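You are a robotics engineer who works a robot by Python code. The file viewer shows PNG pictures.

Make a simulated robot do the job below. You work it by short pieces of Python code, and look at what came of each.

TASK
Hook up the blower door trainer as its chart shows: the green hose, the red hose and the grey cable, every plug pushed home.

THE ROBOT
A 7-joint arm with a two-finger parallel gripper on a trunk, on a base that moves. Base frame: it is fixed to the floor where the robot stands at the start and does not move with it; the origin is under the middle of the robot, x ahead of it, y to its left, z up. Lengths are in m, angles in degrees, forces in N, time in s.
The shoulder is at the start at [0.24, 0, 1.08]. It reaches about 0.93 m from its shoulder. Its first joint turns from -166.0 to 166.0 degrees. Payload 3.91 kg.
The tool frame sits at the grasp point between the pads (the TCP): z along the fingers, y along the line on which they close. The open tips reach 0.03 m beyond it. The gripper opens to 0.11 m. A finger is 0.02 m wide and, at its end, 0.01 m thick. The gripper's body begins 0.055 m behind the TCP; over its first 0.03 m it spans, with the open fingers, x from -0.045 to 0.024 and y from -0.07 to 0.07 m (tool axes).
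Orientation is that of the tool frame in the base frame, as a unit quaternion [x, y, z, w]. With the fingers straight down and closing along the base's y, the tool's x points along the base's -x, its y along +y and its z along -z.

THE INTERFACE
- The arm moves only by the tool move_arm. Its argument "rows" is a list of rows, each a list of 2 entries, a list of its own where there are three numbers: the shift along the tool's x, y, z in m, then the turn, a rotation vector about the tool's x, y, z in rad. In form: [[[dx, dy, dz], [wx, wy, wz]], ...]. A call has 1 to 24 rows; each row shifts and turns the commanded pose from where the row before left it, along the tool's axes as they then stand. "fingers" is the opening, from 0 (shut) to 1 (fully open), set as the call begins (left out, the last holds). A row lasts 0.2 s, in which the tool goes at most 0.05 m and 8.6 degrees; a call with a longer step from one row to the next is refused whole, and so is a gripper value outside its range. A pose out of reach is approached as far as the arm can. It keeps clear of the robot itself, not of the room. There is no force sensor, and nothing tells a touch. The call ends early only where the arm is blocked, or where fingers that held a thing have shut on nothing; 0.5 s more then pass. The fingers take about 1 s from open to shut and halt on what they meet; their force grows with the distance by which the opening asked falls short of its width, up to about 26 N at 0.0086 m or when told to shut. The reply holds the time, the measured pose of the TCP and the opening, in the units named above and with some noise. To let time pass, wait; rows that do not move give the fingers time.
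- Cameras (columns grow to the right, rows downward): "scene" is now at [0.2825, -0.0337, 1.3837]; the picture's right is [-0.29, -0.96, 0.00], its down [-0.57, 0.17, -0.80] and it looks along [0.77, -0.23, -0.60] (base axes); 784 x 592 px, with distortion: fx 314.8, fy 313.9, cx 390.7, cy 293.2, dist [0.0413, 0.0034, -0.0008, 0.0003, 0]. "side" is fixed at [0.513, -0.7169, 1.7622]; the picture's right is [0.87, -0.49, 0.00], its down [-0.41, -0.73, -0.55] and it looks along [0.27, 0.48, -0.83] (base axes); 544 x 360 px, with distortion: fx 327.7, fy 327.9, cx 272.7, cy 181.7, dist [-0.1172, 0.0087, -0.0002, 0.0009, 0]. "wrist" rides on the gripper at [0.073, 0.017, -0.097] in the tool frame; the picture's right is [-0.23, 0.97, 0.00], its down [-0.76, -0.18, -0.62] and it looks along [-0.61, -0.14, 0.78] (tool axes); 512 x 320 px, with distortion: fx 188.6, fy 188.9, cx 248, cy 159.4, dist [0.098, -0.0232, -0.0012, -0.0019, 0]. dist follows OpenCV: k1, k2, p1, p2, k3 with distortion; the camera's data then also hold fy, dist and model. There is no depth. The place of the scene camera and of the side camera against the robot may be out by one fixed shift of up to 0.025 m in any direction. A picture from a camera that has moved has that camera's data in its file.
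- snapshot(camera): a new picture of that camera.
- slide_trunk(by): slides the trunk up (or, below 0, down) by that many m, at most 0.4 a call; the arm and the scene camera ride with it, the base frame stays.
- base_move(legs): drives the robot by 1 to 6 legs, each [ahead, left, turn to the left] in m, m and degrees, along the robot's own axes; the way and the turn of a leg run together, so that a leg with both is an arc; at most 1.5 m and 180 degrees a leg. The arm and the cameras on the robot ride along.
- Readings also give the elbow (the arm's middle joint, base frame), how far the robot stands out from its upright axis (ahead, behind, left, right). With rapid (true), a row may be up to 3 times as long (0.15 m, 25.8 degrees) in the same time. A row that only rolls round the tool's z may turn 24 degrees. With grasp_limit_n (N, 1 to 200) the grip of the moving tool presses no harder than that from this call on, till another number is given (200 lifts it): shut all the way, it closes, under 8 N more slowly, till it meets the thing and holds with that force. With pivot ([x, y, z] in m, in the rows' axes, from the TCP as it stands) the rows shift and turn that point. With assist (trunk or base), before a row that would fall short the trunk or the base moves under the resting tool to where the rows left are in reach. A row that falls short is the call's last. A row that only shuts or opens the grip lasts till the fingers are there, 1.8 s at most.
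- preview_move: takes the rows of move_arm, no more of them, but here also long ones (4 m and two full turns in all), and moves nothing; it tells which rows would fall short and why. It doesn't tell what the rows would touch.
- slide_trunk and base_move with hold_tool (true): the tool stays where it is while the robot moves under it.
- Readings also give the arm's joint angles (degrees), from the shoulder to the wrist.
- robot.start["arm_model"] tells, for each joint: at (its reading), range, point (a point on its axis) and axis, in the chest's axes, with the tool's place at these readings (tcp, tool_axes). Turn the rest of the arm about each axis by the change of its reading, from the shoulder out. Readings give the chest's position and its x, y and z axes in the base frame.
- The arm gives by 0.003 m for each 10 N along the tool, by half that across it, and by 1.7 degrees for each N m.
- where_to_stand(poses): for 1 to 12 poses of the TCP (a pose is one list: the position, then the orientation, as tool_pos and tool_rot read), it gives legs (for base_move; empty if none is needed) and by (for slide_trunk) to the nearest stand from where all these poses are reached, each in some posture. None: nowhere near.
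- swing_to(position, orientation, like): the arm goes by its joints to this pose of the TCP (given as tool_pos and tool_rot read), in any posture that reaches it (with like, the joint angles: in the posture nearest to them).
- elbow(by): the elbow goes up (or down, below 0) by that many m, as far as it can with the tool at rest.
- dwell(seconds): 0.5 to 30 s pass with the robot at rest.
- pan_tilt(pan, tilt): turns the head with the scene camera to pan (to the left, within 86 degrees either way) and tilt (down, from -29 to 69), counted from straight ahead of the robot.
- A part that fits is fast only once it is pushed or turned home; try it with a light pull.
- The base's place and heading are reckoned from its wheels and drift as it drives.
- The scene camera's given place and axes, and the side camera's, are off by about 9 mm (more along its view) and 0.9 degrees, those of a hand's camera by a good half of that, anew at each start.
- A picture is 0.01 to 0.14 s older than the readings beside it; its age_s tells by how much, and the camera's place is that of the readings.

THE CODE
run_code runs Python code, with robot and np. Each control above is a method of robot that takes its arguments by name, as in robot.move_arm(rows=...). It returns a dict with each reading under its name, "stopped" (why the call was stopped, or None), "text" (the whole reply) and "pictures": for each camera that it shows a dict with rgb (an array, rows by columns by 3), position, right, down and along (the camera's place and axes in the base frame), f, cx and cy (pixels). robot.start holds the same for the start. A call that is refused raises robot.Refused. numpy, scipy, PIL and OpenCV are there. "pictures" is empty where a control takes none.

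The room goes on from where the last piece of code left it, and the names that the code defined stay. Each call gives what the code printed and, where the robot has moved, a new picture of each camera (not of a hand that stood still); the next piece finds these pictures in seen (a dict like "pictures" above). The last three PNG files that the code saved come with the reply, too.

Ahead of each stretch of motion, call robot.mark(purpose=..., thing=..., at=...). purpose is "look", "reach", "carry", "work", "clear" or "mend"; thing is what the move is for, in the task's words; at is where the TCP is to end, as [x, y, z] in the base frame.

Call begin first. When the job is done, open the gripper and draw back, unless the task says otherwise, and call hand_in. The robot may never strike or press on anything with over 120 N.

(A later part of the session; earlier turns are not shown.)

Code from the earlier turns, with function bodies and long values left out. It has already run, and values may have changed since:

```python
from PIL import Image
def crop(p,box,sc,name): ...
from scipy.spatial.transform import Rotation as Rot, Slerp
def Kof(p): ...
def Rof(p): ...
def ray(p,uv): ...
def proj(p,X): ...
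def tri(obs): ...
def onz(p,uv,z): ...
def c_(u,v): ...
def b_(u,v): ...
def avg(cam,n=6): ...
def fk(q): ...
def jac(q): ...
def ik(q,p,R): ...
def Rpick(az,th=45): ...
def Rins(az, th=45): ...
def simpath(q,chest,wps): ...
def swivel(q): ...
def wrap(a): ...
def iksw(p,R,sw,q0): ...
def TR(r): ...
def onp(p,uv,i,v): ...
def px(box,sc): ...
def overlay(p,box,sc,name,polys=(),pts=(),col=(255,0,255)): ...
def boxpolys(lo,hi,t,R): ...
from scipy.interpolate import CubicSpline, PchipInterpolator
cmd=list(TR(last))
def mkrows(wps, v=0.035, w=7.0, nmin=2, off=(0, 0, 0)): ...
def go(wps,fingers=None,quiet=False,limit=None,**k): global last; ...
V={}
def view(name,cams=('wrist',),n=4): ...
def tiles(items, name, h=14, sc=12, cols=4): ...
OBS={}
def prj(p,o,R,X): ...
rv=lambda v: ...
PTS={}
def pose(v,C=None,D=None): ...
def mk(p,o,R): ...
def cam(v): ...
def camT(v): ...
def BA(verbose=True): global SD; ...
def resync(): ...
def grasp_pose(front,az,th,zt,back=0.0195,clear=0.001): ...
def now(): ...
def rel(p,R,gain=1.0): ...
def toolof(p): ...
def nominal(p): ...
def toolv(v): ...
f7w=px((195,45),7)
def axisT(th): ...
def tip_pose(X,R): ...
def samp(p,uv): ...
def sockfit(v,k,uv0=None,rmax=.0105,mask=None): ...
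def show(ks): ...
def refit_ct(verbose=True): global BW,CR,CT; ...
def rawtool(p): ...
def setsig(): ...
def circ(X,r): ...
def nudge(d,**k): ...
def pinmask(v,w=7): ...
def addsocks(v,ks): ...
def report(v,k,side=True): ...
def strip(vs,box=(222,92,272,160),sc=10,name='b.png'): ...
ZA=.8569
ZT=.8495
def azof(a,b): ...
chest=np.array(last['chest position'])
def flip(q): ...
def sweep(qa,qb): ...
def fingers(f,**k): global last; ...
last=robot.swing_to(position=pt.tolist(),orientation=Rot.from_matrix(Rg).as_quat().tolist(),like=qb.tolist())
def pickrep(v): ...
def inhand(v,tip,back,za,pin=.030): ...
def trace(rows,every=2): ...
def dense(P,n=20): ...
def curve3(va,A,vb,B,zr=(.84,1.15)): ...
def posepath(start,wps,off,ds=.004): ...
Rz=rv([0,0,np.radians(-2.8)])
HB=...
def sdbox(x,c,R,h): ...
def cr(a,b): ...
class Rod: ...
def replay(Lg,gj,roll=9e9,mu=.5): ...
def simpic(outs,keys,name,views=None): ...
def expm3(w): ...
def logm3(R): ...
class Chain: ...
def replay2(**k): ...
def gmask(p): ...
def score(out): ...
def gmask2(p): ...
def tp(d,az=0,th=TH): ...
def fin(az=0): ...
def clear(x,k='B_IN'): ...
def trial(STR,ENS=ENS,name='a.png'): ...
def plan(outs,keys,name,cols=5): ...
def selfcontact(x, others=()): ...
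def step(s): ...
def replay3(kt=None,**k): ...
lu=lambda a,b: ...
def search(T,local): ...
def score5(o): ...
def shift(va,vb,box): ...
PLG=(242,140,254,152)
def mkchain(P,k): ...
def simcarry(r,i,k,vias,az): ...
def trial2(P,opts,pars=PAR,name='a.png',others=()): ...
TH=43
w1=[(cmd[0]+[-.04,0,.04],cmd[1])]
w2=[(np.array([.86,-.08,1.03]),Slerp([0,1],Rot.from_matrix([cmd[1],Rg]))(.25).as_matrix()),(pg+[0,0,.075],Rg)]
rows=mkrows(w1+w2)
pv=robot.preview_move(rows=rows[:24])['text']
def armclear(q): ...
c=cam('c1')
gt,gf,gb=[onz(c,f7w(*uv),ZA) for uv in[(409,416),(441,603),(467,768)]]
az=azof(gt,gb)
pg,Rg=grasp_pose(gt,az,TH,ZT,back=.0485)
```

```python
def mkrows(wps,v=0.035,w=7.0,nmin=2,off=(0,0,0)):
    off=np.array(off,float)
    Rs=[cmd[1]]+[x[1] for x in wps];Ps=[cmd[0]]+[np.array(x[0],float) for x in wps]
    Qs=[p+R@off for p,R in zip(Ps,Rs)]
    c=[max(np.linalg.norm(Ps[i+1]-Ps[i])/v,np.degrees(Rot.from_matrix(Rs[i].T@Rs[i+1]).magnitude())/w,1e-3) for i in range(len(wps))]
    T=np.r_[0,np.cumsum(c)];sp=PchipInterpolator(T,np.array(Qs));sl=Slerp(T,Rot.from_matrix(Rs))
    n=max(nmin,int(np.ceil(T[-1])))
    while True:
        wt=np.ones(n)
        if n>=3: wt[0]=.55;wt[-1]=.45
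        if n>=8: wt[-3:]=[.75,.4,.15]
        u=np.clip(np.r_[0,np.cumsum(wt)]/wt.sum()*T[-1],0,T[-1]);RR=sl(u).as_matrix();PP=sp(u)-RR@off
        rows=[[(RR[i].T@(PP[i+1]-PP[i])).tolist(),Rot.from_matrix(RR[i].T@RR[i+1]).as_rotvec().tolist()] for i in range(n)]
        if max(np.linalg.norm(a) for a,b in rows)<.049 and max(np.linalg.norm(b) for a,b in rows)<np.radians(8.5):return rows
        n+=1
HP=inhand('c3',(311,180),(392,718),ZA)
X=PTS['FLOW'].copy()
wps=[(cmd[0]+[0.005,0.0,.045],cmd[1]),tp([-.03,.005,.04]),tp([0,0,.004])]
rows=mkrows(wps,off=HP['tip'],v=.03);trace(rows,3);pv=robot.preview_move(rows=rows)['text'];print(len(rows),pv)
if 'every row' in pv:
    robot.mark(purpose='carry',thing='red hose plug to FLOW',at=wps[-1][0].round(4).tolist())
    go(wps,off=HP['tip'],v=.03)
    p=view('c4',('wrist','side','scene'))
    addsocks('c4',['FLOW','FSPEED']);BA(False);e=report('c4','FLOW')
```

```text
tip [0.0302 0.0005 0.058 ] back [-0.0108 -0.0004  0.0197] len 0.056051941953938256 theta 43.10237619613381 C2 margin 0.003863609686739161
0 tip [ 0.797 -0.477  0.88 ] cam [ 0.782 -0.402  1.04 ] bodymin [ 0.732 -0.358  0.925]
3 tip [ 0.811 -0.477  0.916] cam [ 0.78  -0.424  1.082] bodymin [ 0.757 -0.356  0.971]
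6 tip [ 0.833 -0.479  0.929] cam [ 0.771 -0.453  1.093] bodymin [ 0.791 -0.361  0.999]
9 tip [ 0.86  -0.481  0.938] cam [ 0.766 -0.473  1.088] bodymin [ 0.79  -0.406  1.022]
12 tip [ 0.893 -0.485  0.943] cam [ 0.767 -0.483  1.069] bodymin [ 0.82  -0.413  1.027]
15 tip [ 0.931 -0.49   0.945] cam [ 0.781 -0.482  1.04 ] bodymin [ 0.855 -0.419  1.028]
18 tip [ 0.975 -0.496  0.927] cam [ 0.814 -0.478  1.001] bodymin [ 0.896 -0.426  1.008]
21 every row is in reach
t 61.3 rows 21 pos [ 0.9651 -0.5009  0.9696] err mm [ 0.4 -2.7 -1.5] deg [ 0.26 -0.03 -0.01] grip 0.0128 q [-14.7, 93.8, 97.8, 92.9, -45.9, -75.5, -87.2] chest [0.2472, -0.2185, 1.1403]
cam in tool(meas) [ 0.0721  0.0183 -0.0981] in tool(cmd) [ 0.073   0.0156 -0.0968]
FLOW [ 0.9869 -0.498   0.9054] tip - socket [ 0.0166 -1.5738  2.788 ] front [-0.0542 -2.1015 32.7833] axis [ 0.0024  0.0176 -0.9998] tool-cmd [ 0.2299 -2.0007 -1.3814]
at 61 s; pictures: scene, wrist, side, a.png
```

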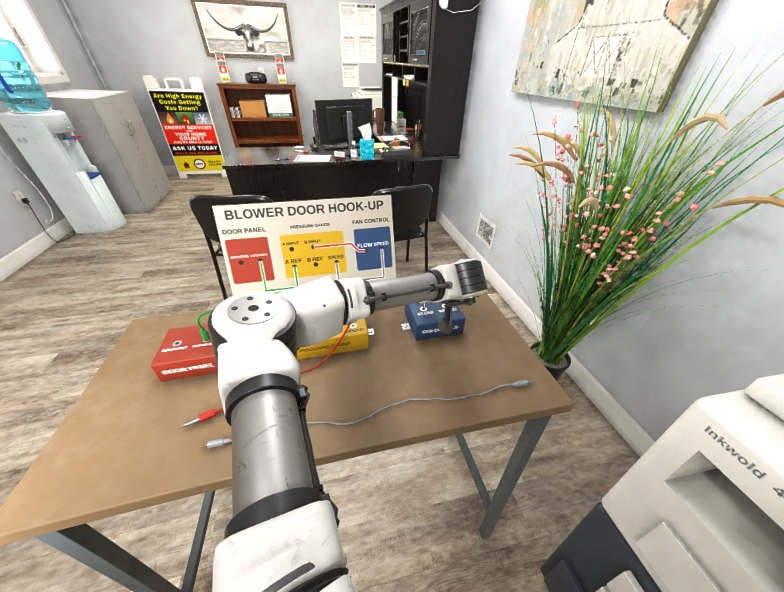

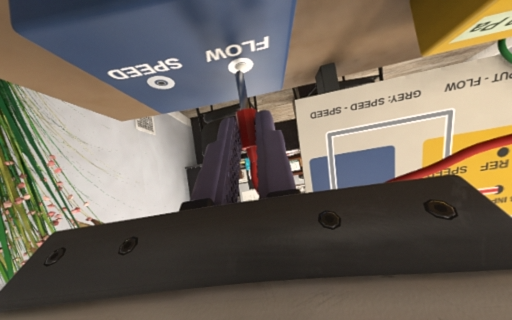

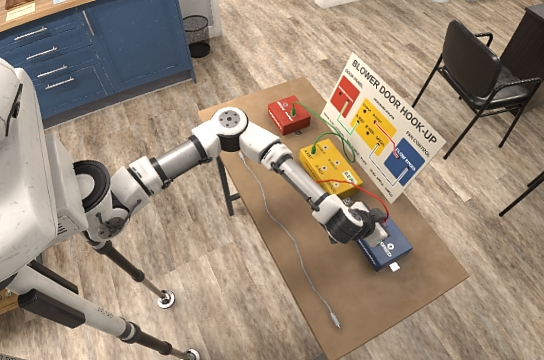

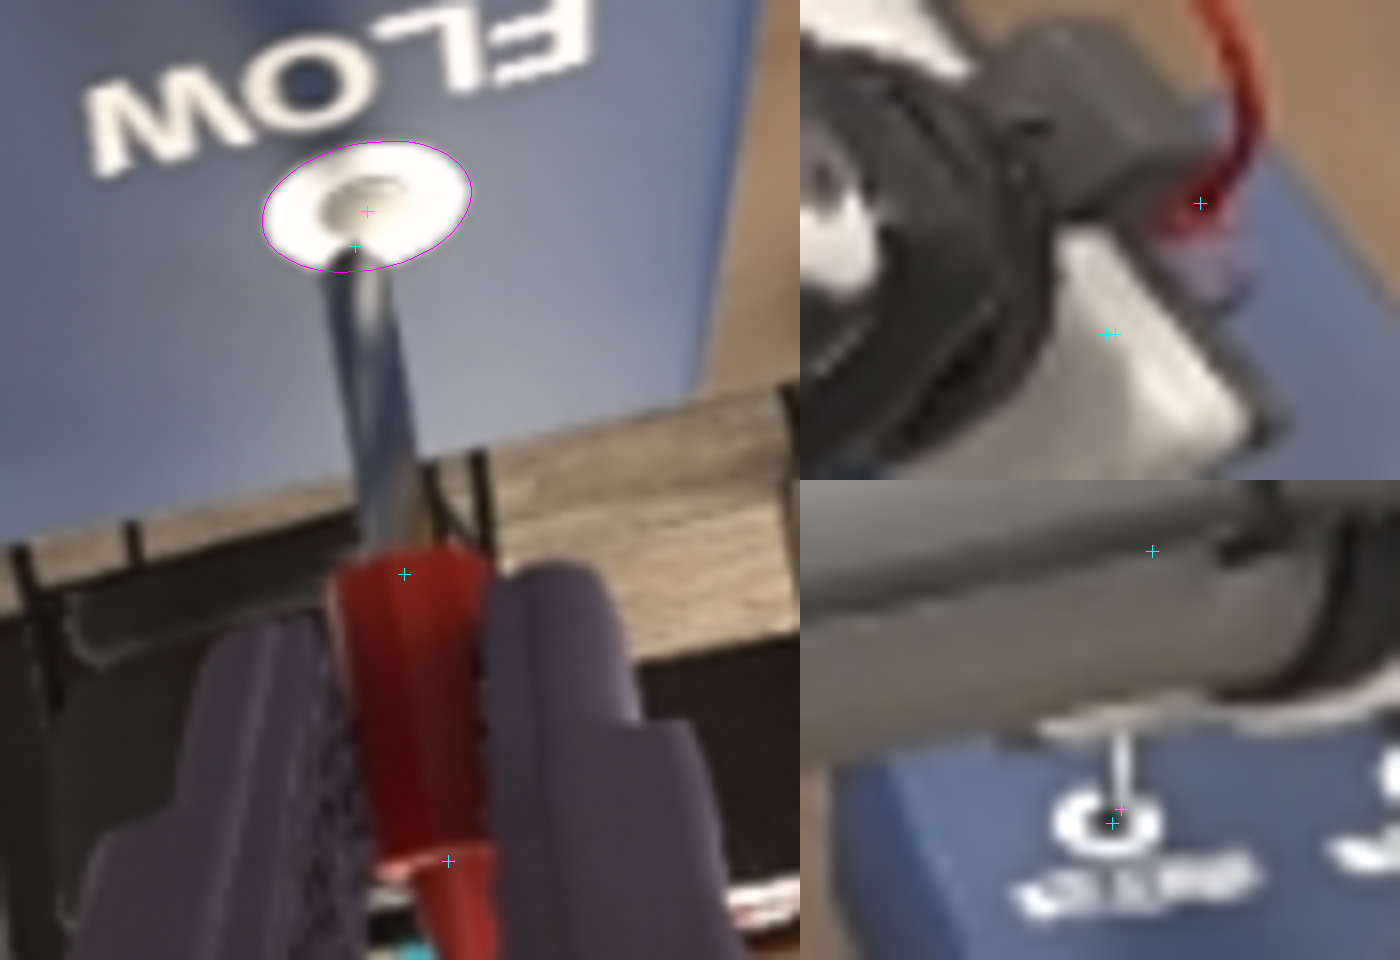

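```python
robot.mark(purpose='work',thing='push red hose plug home in FLOW',at=tp([0,0,-.03])[0].round(4).tolist())
def steps(ds,**k):
    global last
    rows=[[(cmd[1].T@(np.array(d,float)*1e-3)).tolist(),[0,0,0]] for d in ds]
    last=robot.move_arm(rows=rows,**k);t,R=TR(last)
    if last['stopped']:print('STOPPED',last['text']);cmd[0],cmd[1]=t,R
    else:cmd[0]=cmd[0]+np.sum(ds,0)*1e-3
    print('t',last['time'],'pos',t,'err mm',((t-cmd[0])*1e3).round(1),'deg',np.degrees(Rot.from_matrix(R@cmd[1].T).as_rotvec()).round(2),'grip',last['grip_width'])
steps([[0,1.2,-1],[0,.1,-2],[0,0,-3.5],[0,0,-4]])
p=view('c5',('wrist',));addsocks('c5',['FSPEED']);BA(False);e=report('c5','FLOW');Image.open('a.png').crop((0,0,800,960)).save('c.png')
def pushhome(v,e,pin=30,over=10.5,az=0):
    dz=(toolv(v)[0]-cmd[0])[2]*1e3;tot=pin+e[2]-dz+over;h=np.array([np.cos(np.radians(az)),np.sin(np.radians(az))]);n=max(1,int(np.ceil((tot-over-2)/6)))
    steps([[0,0,-(tot-over-2)/n]]*n+[[*(h*over*.25*f),-(over+2)*f] for f in(.4,.35,.25)])
if e[2]<-6:
    pushhome('c5',e,over=10)
    p=view('c6',('wrist',));OBS['c6']={};report('c6','FLOW')
```

```text
t 62.4 pos [ 0.9647 -0.4973  0.9585] err mm [-0.  -0.4 -2.1] deg [ 0.26  0.23 -0.01] grip 0.0128
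cam in tool(meas) [ 0.0718  0.0166 -0.098 ] in tool(cmd) [ 0.073   0.0162 -0.0969]
FLOW [ 0.987  -0.4978  0.9053] tip - socket [-0.5647  0.7774 -7.9036] front [-0.5203  0.2008 22.0908] axis [-0.0015  0.0192 -0.9998] tool-cmd [ 0.0169 -0.9144 -1.6041]
t 64.1 pos [ 0.9635 -0.498   0.9372] err mm [-3.7 -1.1 10.3] deg [ 0.16 -0.8   0.2 ] grip 0.0128
cam in tool(meas) [ 0.0716  0.0168 -0.0981] in tool(cmd) [ 0.068   0.0152 -0.1069]
FLOW [ 0.987  -0.4978  0.9053] tip - socket [ -0.7834   0.081  -29.2876] front [-1.2065 -0.4227  0.7052] axis [ 0.0141  0.0168 -0.9998] tool-cmd [-3.6612 -1.4954 10.3685]
at 64 s; pictures: scene, wrist, side, c.png, a.png
```

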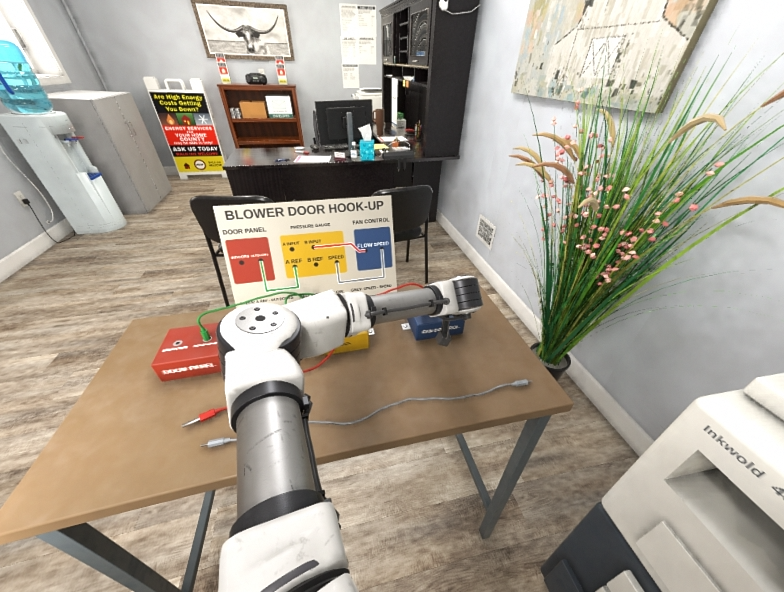

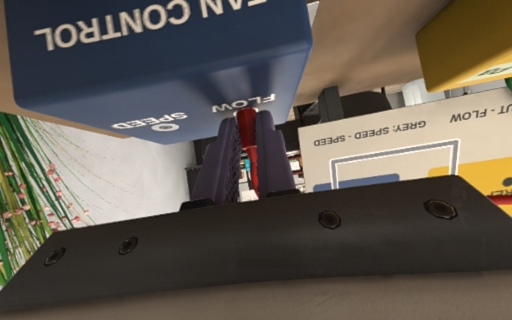

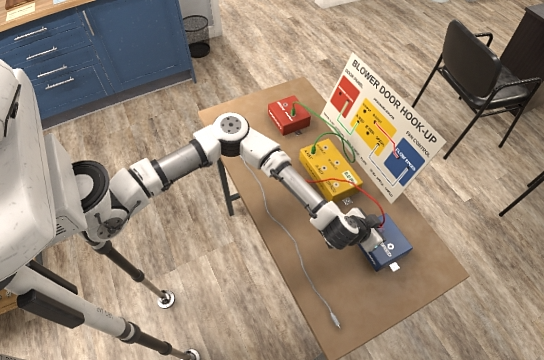

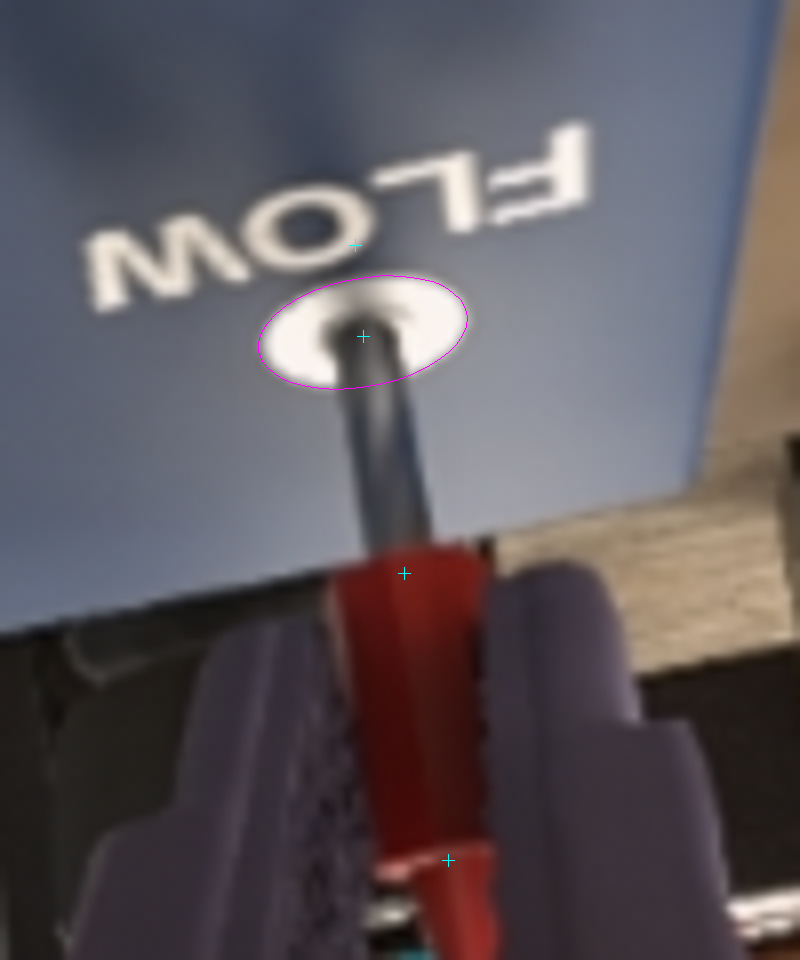

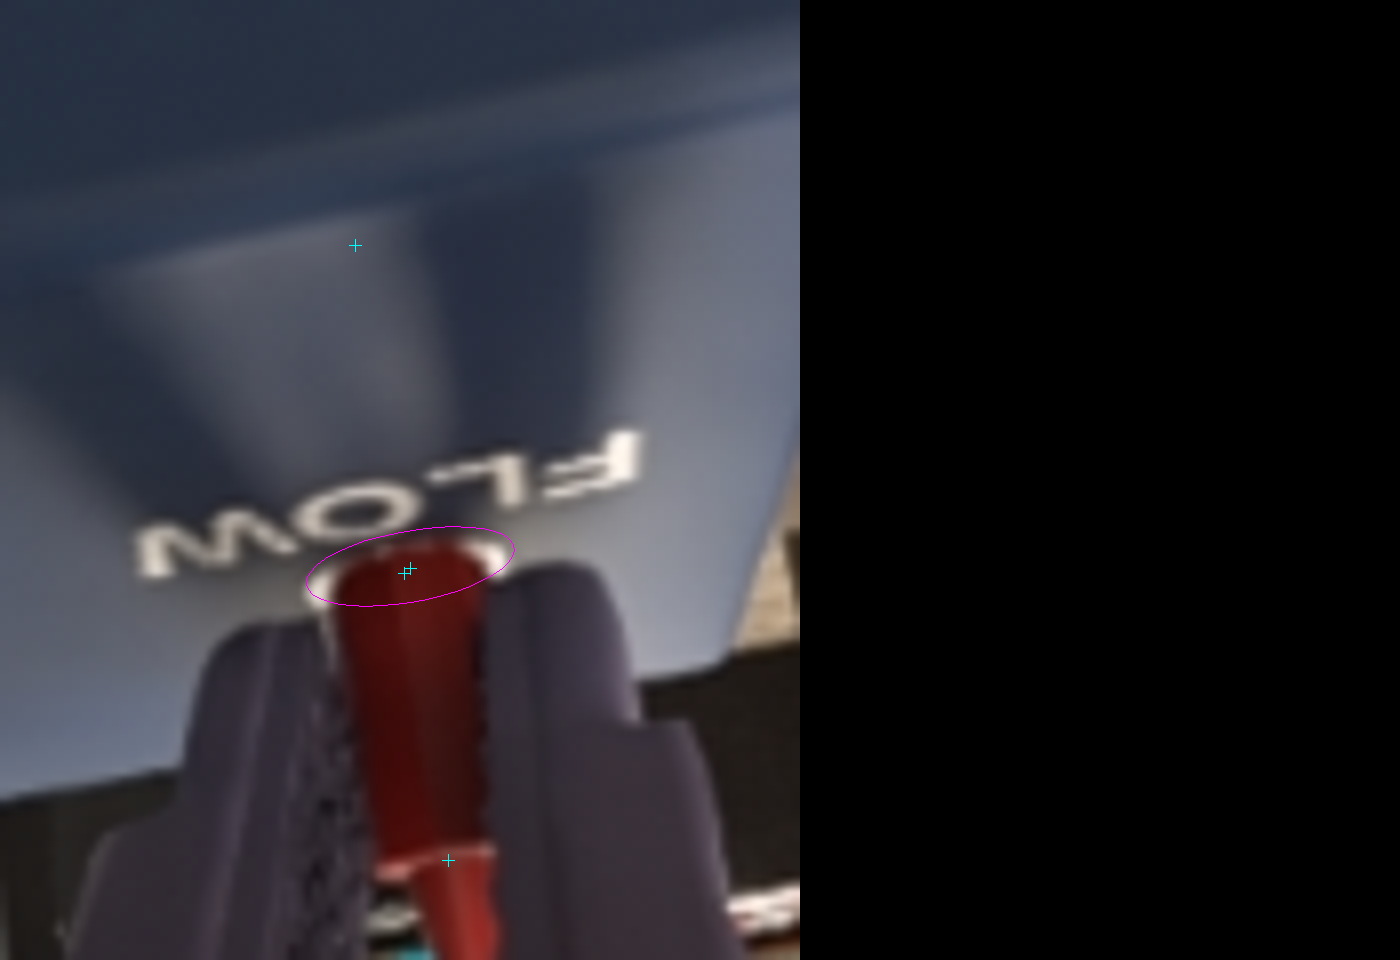

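```python
LAB=(210,92,278,107)
steps([[.3,0,-1.0]]);view('c7');sh=shift('c6','c7',LAB);print('label',sh,'plug',shift('c6','c7',PLG))
if abs(sh[0][1])<.4:
    robot.mark(purpose='work',thing='light pull on the red plug in FLOW',at=list(last['tool_pos']))
    steps([[-2.2,0,8],[-1.5,0,6.0]]);view('c8',('wrist','scene','side'));print('label',shift('c7','c8',LAB),'plug',shift('c7','c8',PLG))
    strip(['c6','c7','c8']);crop(V['c8_scene'],(160,390,260,460),10,'a.png')
else:strip(['c6','c7'])
```

```text
t 64.5 pos [ 0.9635 -0.498   0.9372] err mm [-4.  -1.1 11.3] deg [ 0.16 -0.8   0.2 ] grip 0.0128
cam in tool(meas) [ 0.0713  0.0179 -0.0972] in tool(cmd) [ 0.0672  0.0164 -0.1069]
label (array([0.07, 0.08]), 0.998) plug (array([0.08, 0.04]), 0.996)
t 65.2 pos [ 0.9639 -0.4979  0.9375] err mm [ 0.1 -1.  -2.4] deg [ 0.11 -0.29  0.05] grip 0.0128
cam in tool(meas) [ 0.073   0.0188 -0.0963] in tool(cmd) [ 0.0752  0.0177 -0.0943]
label (array([-0.21, -0.44]), 0.989) plug (array([0.02, 0.  ]), 0.994)
at 65 s; pictures: scene, wrist, side, b.png, a.png
```

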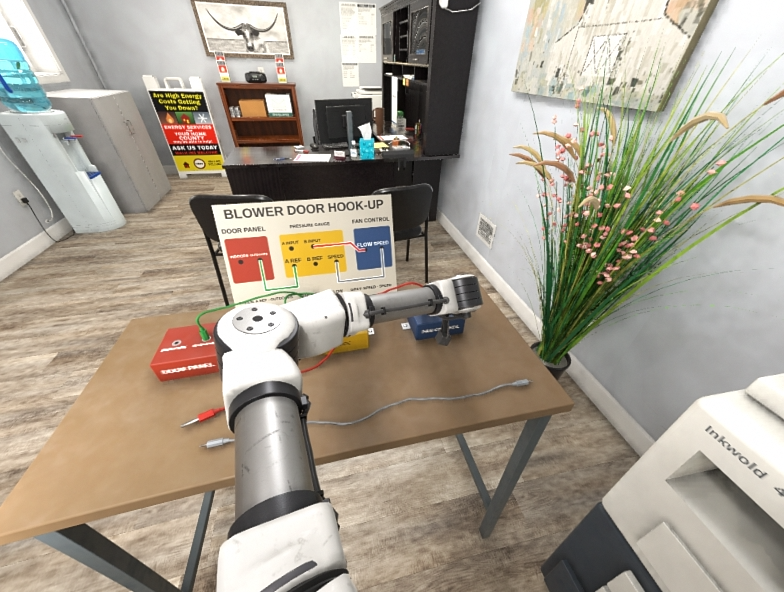

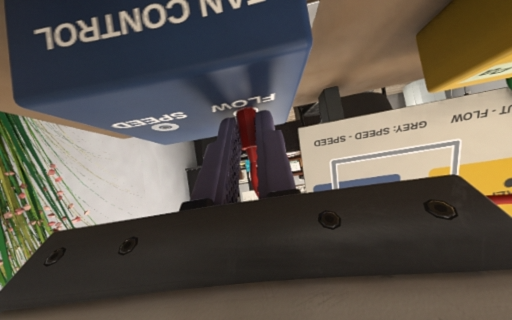

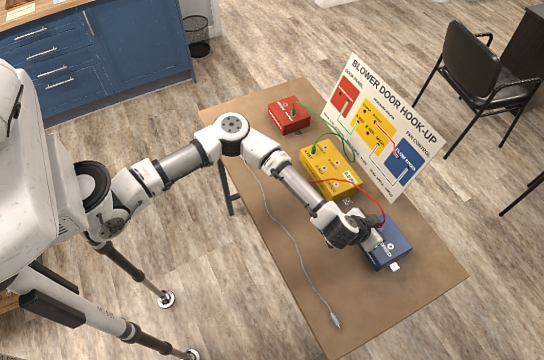

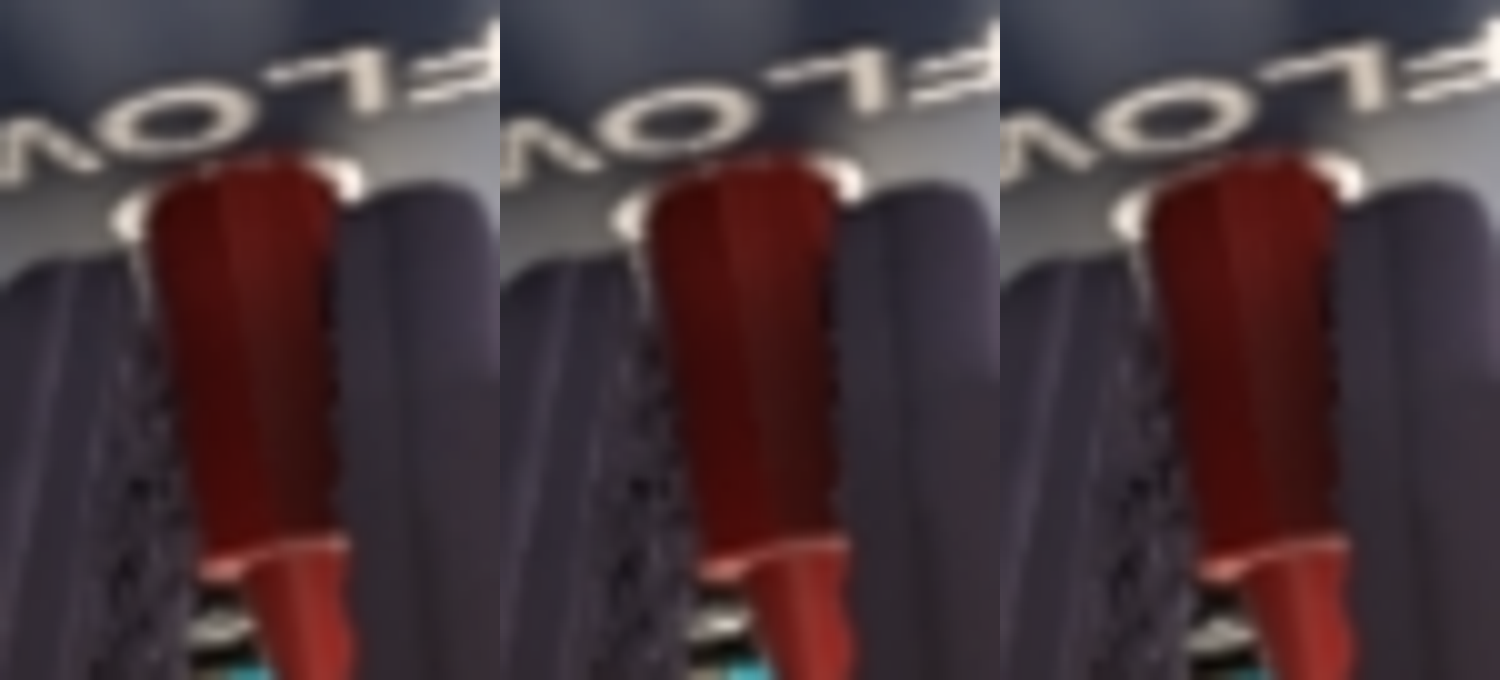

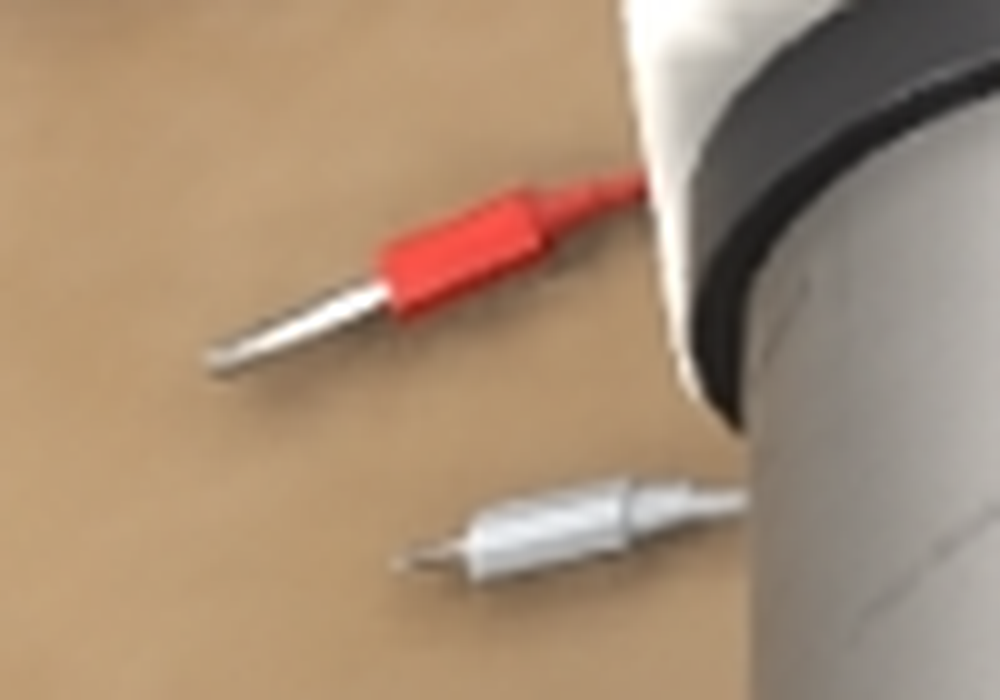

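```python
f10=px((160,390),10);c=cam('c8_scene')
gt,gf,gb=[onz(c,f10(*uv),ZA) for uv in[(205,367),(392,290),(535,222)]];az=azof(gt,gb);print(gt,gf,gb,az)
yt,yf,yb=[onz(c,f10(*uv),ZA) for uv in[(392,566),(470,551),(628,513)]];print('grey',yt,yf,yb,azof(yt,yb))
for a_,th in[(az,43),(az-8,43),(az-8,40)]:
    pg,Rg=grasp_pose(gt,a_,th,ZT,back=.048)
    print(a_,th,[flip(iksw(pg-chest,Rg,sw,[-50,100,100,100,110,90,-140])[0]).round(0) for sw in(40,55,70)])
    w=[(cmd[0]+[-.045,0,.04],cmd[1]),(np.array([.85,-.33,1.04]),Slerp([0,1],Rot.from_matrix([cmd[1],Rg]))(.3).as_matrix()),(pg+[0,0,.075],Rg)]
    rows=mkrows(w,w=7.5);print(len(rows),robot.preview_move(rows=(rows+[[(Rg.T@[0,0,-.075]).tolist(),[0,0,0]]])[:24])['text'])
trace(rows,3)
```

```text
[0.8295 0.0496 0.8569] [0.8369 0.0198 0.8569] [ 0.8451 -0.0037  0.8569] 106.33406097926155
grey [0.778  0.0088 0.8569] [ 0.777  -0.0038  0.8569] [ 0.7766 -0.0296  0.8569] 87.84025966730601
106.33406097926155 43 [array([-38., 113., 137.,  91., -93., -83.,  31.]), array([-45., 105., 124.,  91., -83., -93.,  31.]), array([ -50.,   96.,  112.,   91.,  -72., -104.,   34.])]
18 every row is in reach
98.33406097926155 43 [array([-40., 115., 136.,  97., -88., -80.,  32.]), array([-48., 106., 123.,  97., -78., -91.,  33.]), array([ -53.,   96.,  112.,   97.,  -68., -102.,   37.])]
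18 every row is in reach
98.33406097926155 40 [array([-42., 116., 135.,  98., -89., -77.,  33.]), array([-49., 107., 123.,  98., -80., -88.,  35.]), array([-54.,  97., 112.,  98., -69., -99.,  38.])]
18 every row is in reach
0 tip [ 0.968 -0.496  0.894] cam [ 0.807 -0.479  0.969] bodymin [ 0.889 -0.427  0.976]
3 tip [ 0.893 -0.445  0.951] cam [ 0.749 -0.418  1.052] bodymin [ 0.817 -0.516  1.035]
6 tip [ 0.85  -0.307  0.977] cam [ 0.74  -0.277  1.113] bodymin [ 0.779 -0.379  1.064]
9 tip [ 0.834 -0.189  0.979] cam [ 0.772 -0.174  1.144] bodymin [ 0.768 -0.265  1.066]
12 tip [ 0.827 -0.073  0.968] cam [ 0.812 -0.089  1.145] bodymin [ 0.789 -0.192  1.038]
15 tip [0.828 0.03  0.939] cam [ 0.85  -0.024  1.107] bodymin [ 0.778 -0.093  0.993]
at 65 s; pictures: scene, wrist, side
```

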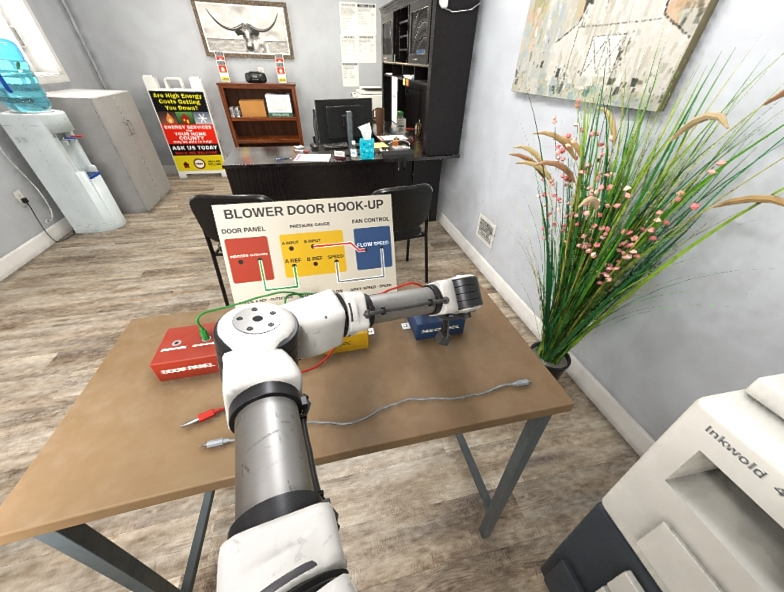

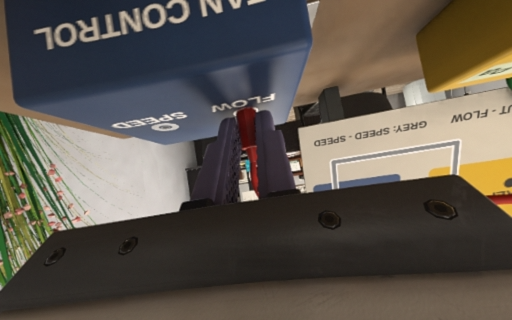

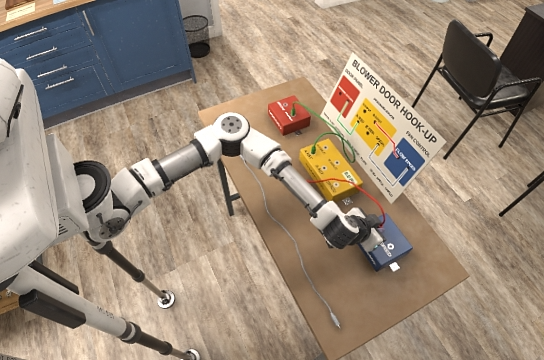

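```python
pg,Rg=grasp_pose(gt,az,TH,ZT,back=.048)
w=[(cmd[0]+[-.045,0,.04],cmd[1]),(np.array([.84,-.33,1.04]),Slerp([0,1],Rot.from_matrix([cmd[1],Rg]))(.3).as_matrix()),(pg+[0,0,.065],Rg)]
robot.mark(purpose='clear',thing='red hose plug in FLOW',at=w[0][0].round(4).tolist())
fingers(.3)
robot.mark(purpose='reach',thing='red hose, other plug',at=pg.round(4).tolist())
go(w,w=7.5)
p=view('d1',('wrist','scene','side'));OBS['d1']={};pickrep('d1');crop(V['d1_side'],(270,110,430,280),6,'c.png')
```

```text
t 66.1 grip 0.0329 None
t 70.1 rows 18 pos [ 0.845  -0.0115  0.9445] err mm [-1.7 -2.4  0.2] deg [ 0.2  -0.02 -0.01] grip 0.0329 q [-50.4, 104.1, 111.0, 93.3, -79.2, -104.5, 34.6] chest [0.246, -0.2186, 1.1407]
cam in tool(meas) [ 0.0747  0.0182 -0.0966] in tool(cmd) [ 0.0732  0.0158 -0.0983]
C1 [0.8416 0.0021 0.9158] tool-goal [-1.4128 -1.4836 65.2834]
at 70 s; pictures: scene, wrist, side, a.png, c.png
```

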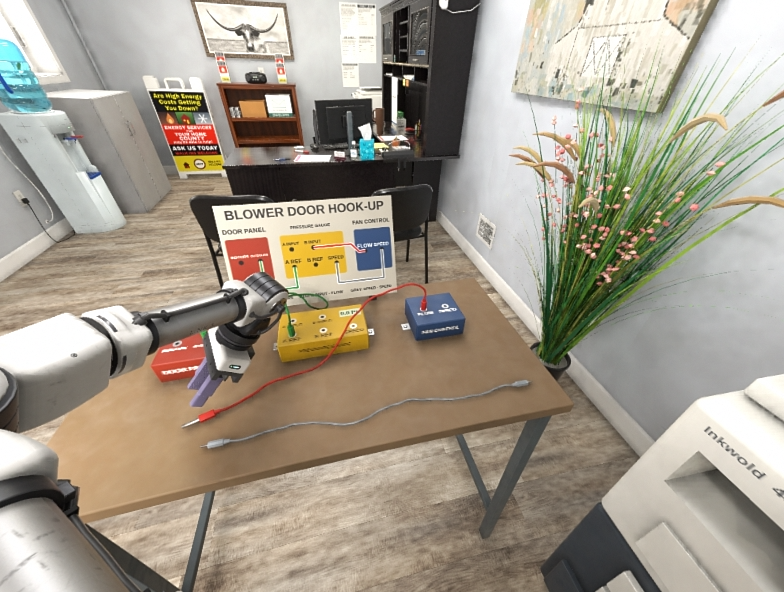

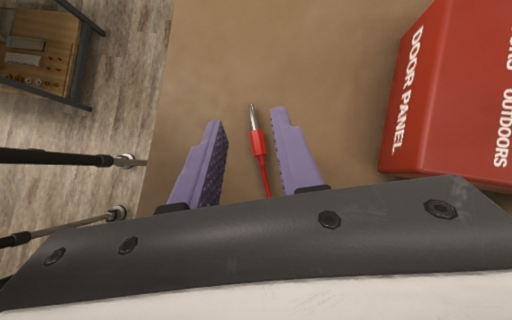

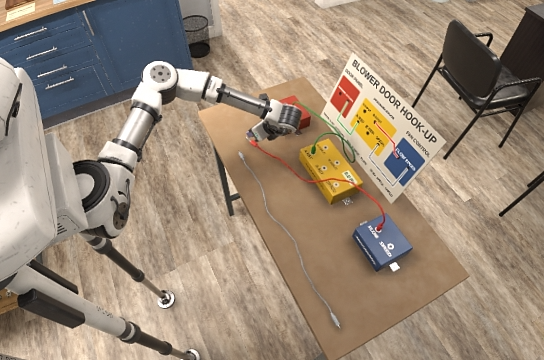

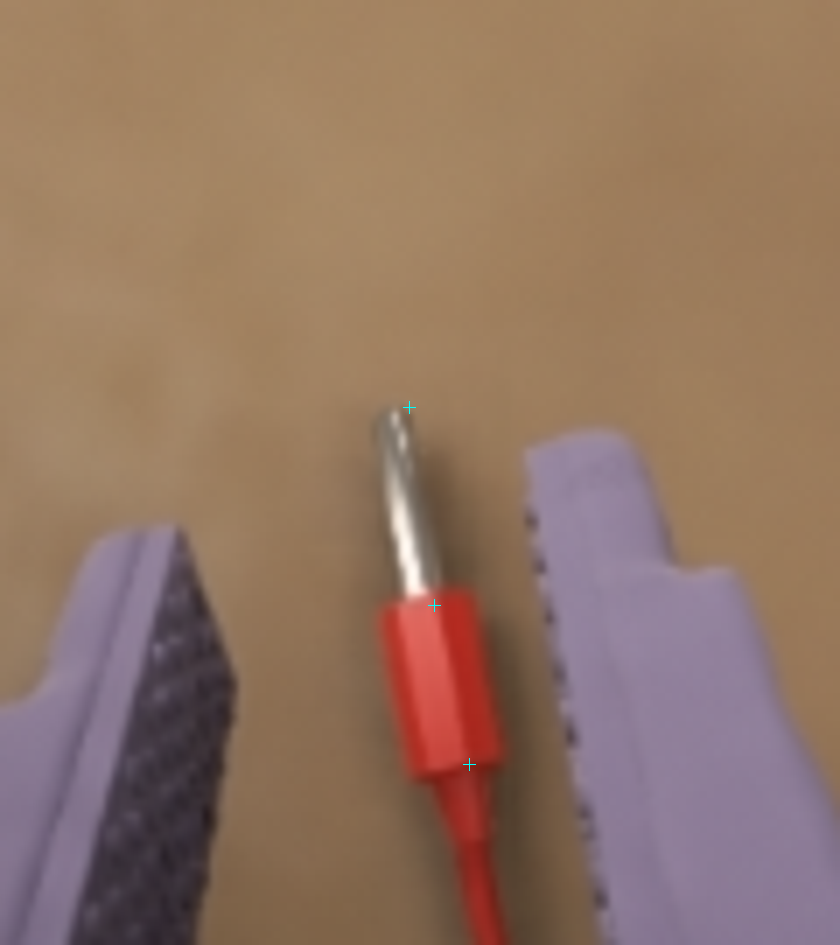

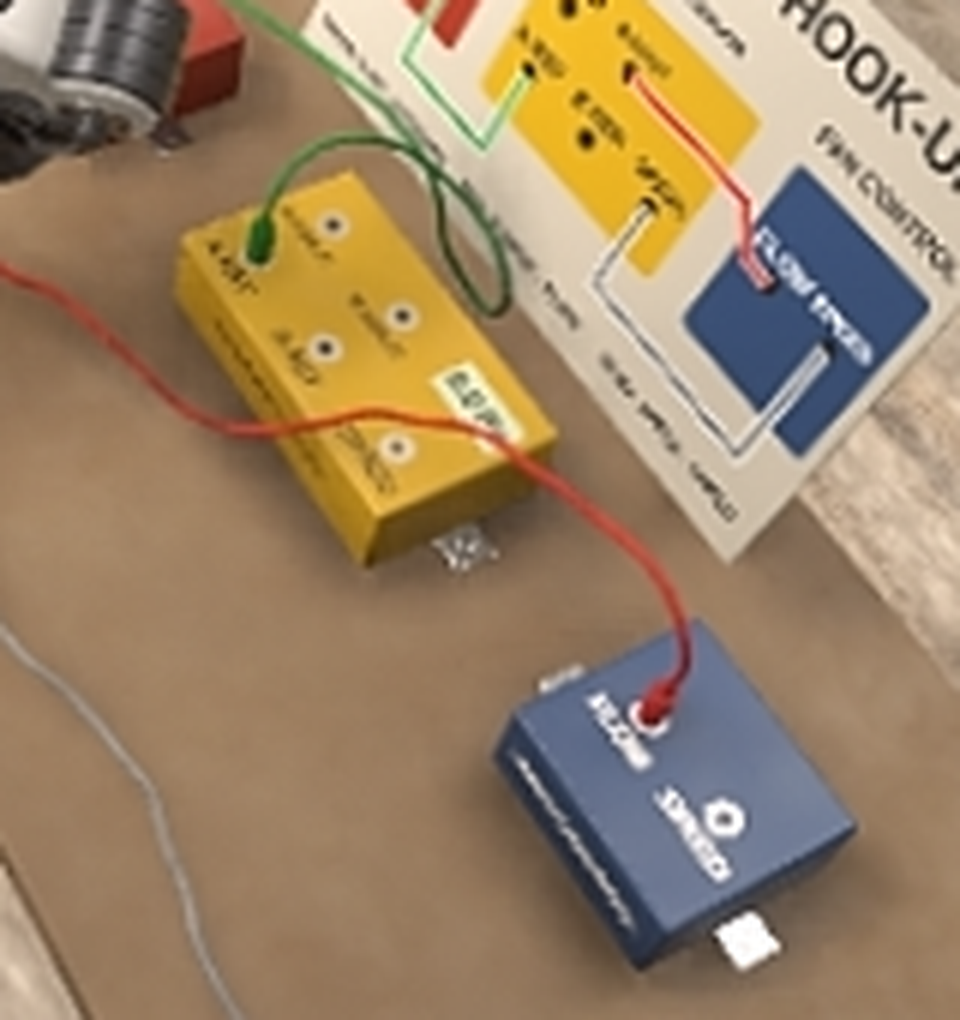

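```python
c=cam('d1');gt,gf,gb=[onz(c,f7w(*uv),ZA) for uv in[(391,407),(428,603),(457,772)]];az=azof(gt,gb);print(gt,gf,gb,az)
pg,Rg=grasp_pose(gt,az,TH,ZT,back=.048)
go([(pg+[0.0005,0.0005,.0015],Rg)],v=.018)
p=view('d2',('wrist','scene'));OBS['d2']={};pickrep('d2')
```

```text
[0.8266 0.0494 0.8569] [0.8359 0.0201 0.8569] [ 0.8434 -0.0049  0.8569] 107.09895899066741
t 71.2 rows 4 pos [ 0.8443 -0.0101  0.8826] err mm [-0.8 -1.6  1.8] deg [ 0.21 -0.11 -0.11] grip 0.0329 q [-48.6, 99.1, 115.6, 91.2, -76.0, -101.0, 31.7] chest [0.2461, -0.2186, 1.1404]
cam in tool(meas) [ 0.0742  0.0181 -0.0982] in tool(cmd) [ 0.0742  0.0165 -0.1007]
C1 [0.8409 0.0029 0.8543] tool-goal [ 0.0991 -0.8161  3.7727]
at 71 s; pictures: scene, wrist, side, a.png
```

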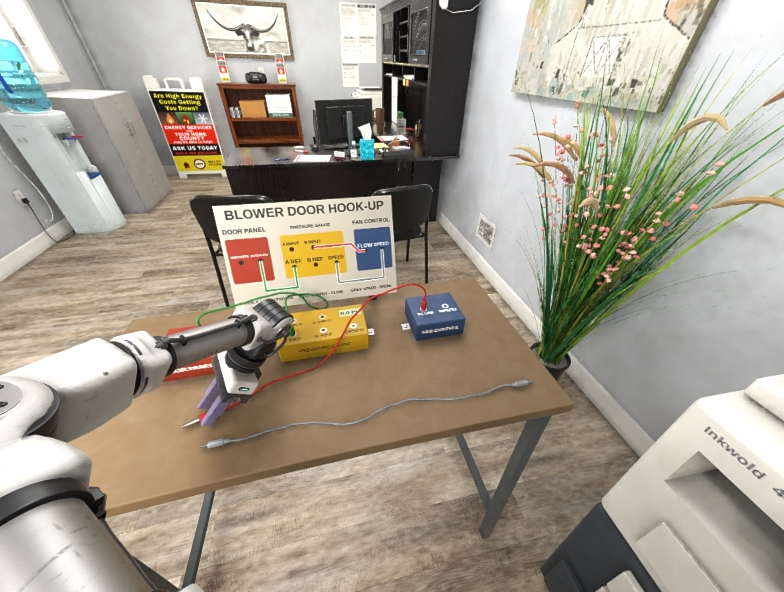

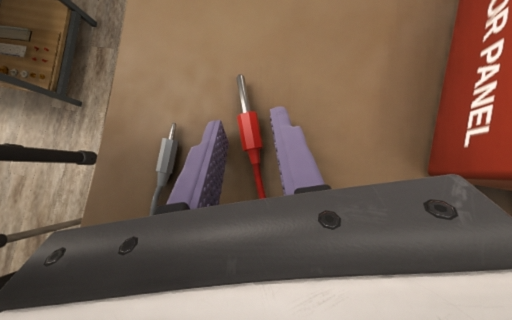

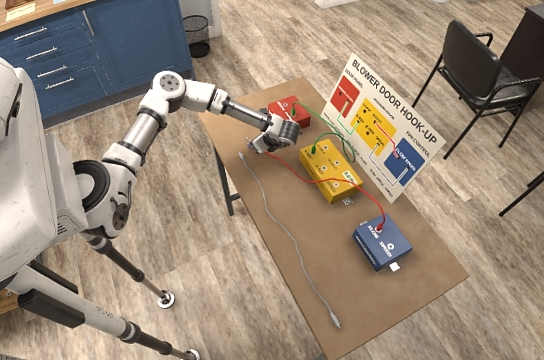

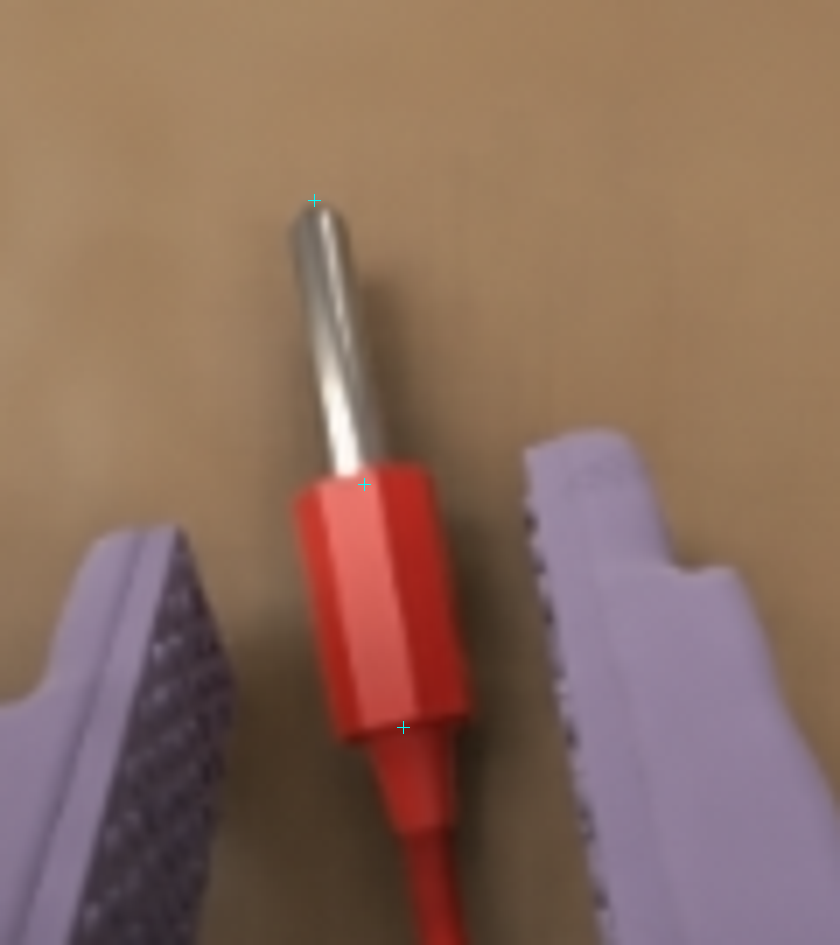

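```python
nudge([0,0,-3.6],fingers=0,nmin=1)
p=view('d3',('wrist',));OBS['d3']={};pickrep('d3');crop(V['d2'],(140,115,195,195),10,'b.png')
```

```text
t 72.0 rows 1 pos [ 0.844  -0.0099  0.8786] err mm [-1.1 -1.4  1.4] deg [ 0.32 -0.14 -0.21] grip 0.0134 q [-48.6, 98.7, 115.9, 91.1, -75.6, -100.8, 31.6] chest [0.2457, -0.2187, 1.1405]
cam in tool(meas) [ 0.0752  0.0156 -0.0972] in tool(cmd) [ 0.075   0.0136 -0.0994]
C1 [0.8392 0.0033 0.8503] tool-goal [-1.6387 -0.4425 -0.2278]
at 72 s; pictures: scene, wrist, side, a.png, b.png
```

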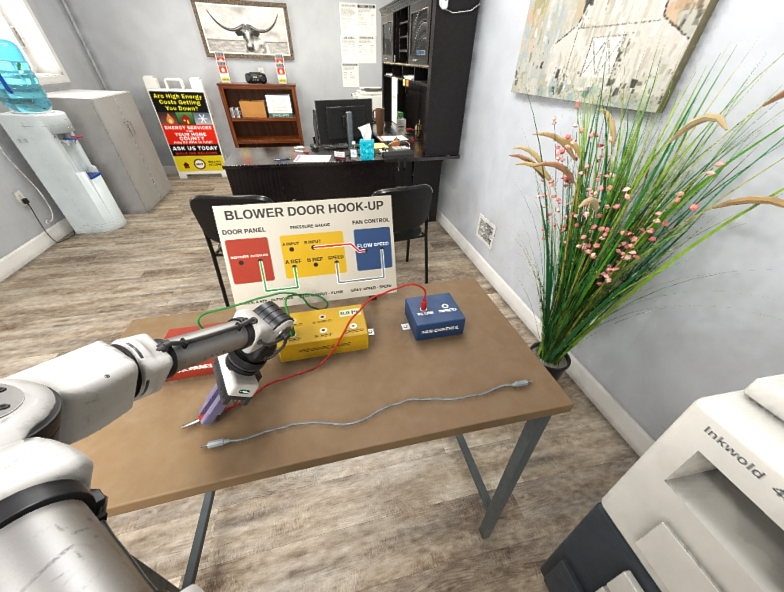

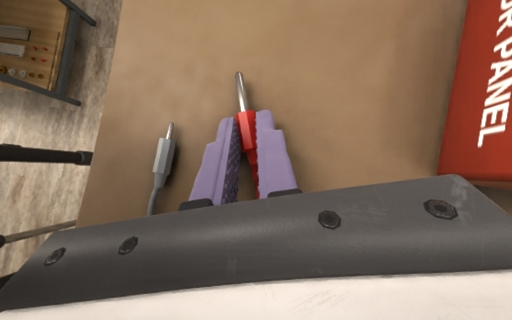

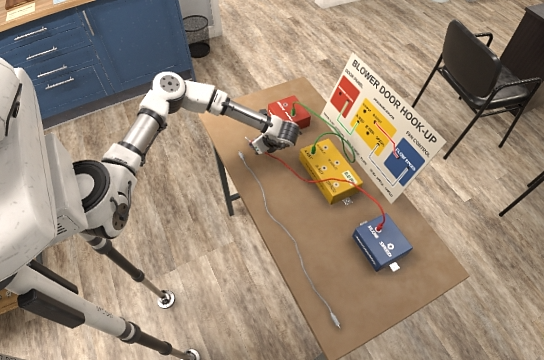

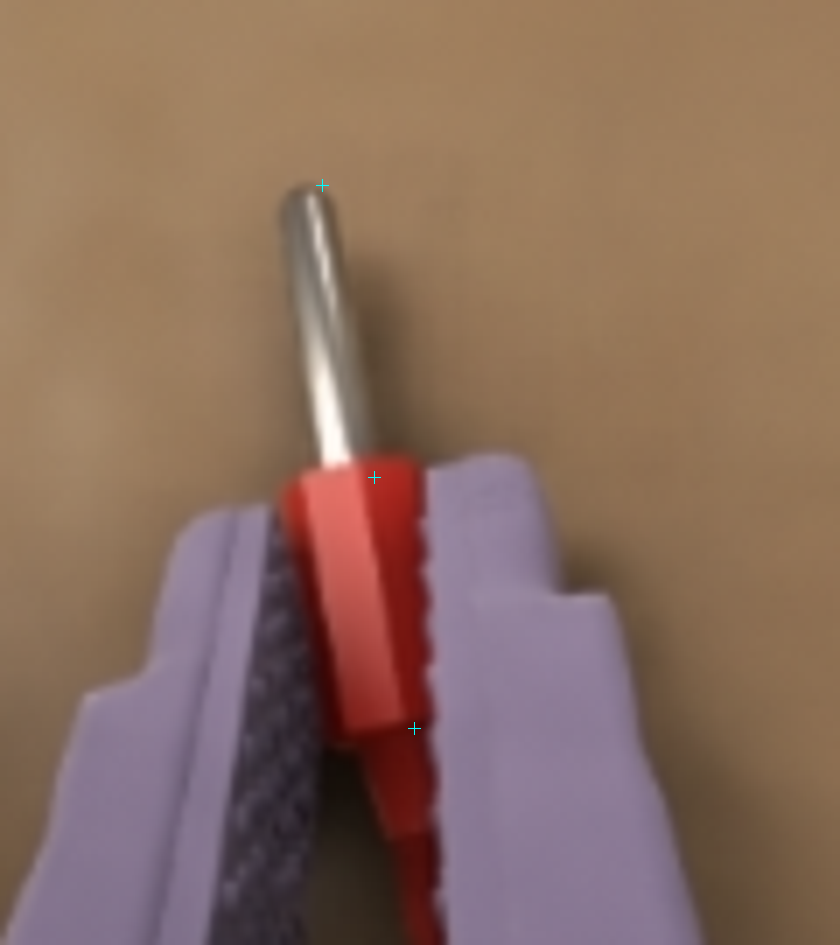

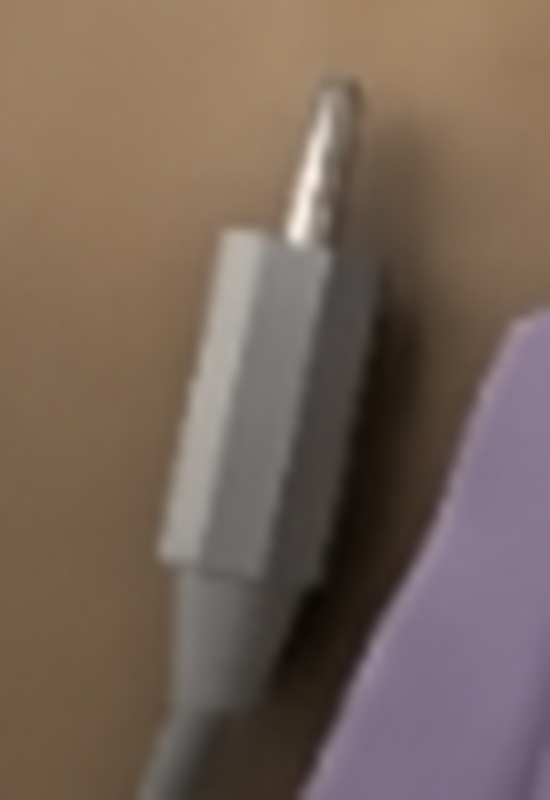

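```python
HP=inhand('d3',(304,183),(392,730),ZA)
X=PTS['B_IN'].copy();AZ=18
wps=[(cmd[0]+[0.0,-0.005,.045],cmd[1]),tip_pose([.88,-.11,1.03],Rins(0,TH)),tip_pose([.955,-.245,1.02],Rins(AZ,TH)),tp([-.003,-.001,.035],AZ),tp([0,0,.005],AZ)]
rows=mkrows(wps,off=HP['tip'],v=.035,w=7.5);trace(rows,3);print(len(rows),robot.preview_move(rows=rows[:24])['text'])
G0=np.array([[.9773,-.1635,z] for z in(.91,.93,.945)]+[[.982,-.163,.965],[.995,-.162,.985],[1.015,-.162,.995],[1.04,-.165,.99]])
def handclear(path,P):
    return min(sdbox(P,t+R@c,R,np.array(h))[0].min() for t,R in path for c,h in HB)
print('clear of green',handclear(posepath(tuple(cmd),wps+[tp([0,0,-.03],AZ)],HP['tip'],.01),G0))
t,R=tp([0,0,-.03],AZ);print('camera',t+R@[.078,.018,-.105])
strip(['b3','c3','d3'],(222,60,272,165),9)
```

```text
tip [ 0.0299 -0.0004  0.0585] back [-0.0119 -0.0006  0.0192] len 0.057369055290713435 theta 43.21347671246224 C2 margin 0.0040161026717213215
0 tip [0.827 0.048 0.878] cam [ 0.866 -0.018  1.039] bodymin [ 0.928 -0.043  0.924]
3 tip [0.828 0.031 0.939] cam [ 0.838 -0.003  1.114] bodymin [ 0.806 -0.097  1.001]
6 tip [0.835 0.006 0.98 ] cam [0.797 0.007 1.154] bodymin [ 0.818 -0.111  1.062]
9 tip [ 0.847 -0.027  1.009] cam [ 0.758 -0.004  1.161] bodymin [ 0.786 -0.104  1.099]
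12 tip [ 0.864 -0.069  1.026] cam [ 0.73  -0.041  1.14 ] bodymin [ 0.793 -0.14   1.113]
15 tip [ 0.885 -0.124  1.03 ] cam [ 0.724 -0.112  1.104] bodymin [ 0.803 -0.057  1.112]
18 tip [ 0.939 -0.236  1.023] cam [ 0.779 -0.26   1.098] bodymin [ 0.845 -0.188  1.105]
21 tip [ 1.015 -0.241  0.959] cam [ 0.856 -0.273  1.033] bodymin [ 0.918 -0.198  1.04 ]
24 tip [ 1.024 -0.239  0.911] cam [ 0.865 -0.271  0.986] bodymin [ 0.927 -0.196  0.993]
25 every row is in reach
clear of green 0.04219178888104373
camera [ 0.8731 -0.2682  0.9524]
at 72 s; pictures: scene, wrist, side, b.png
```

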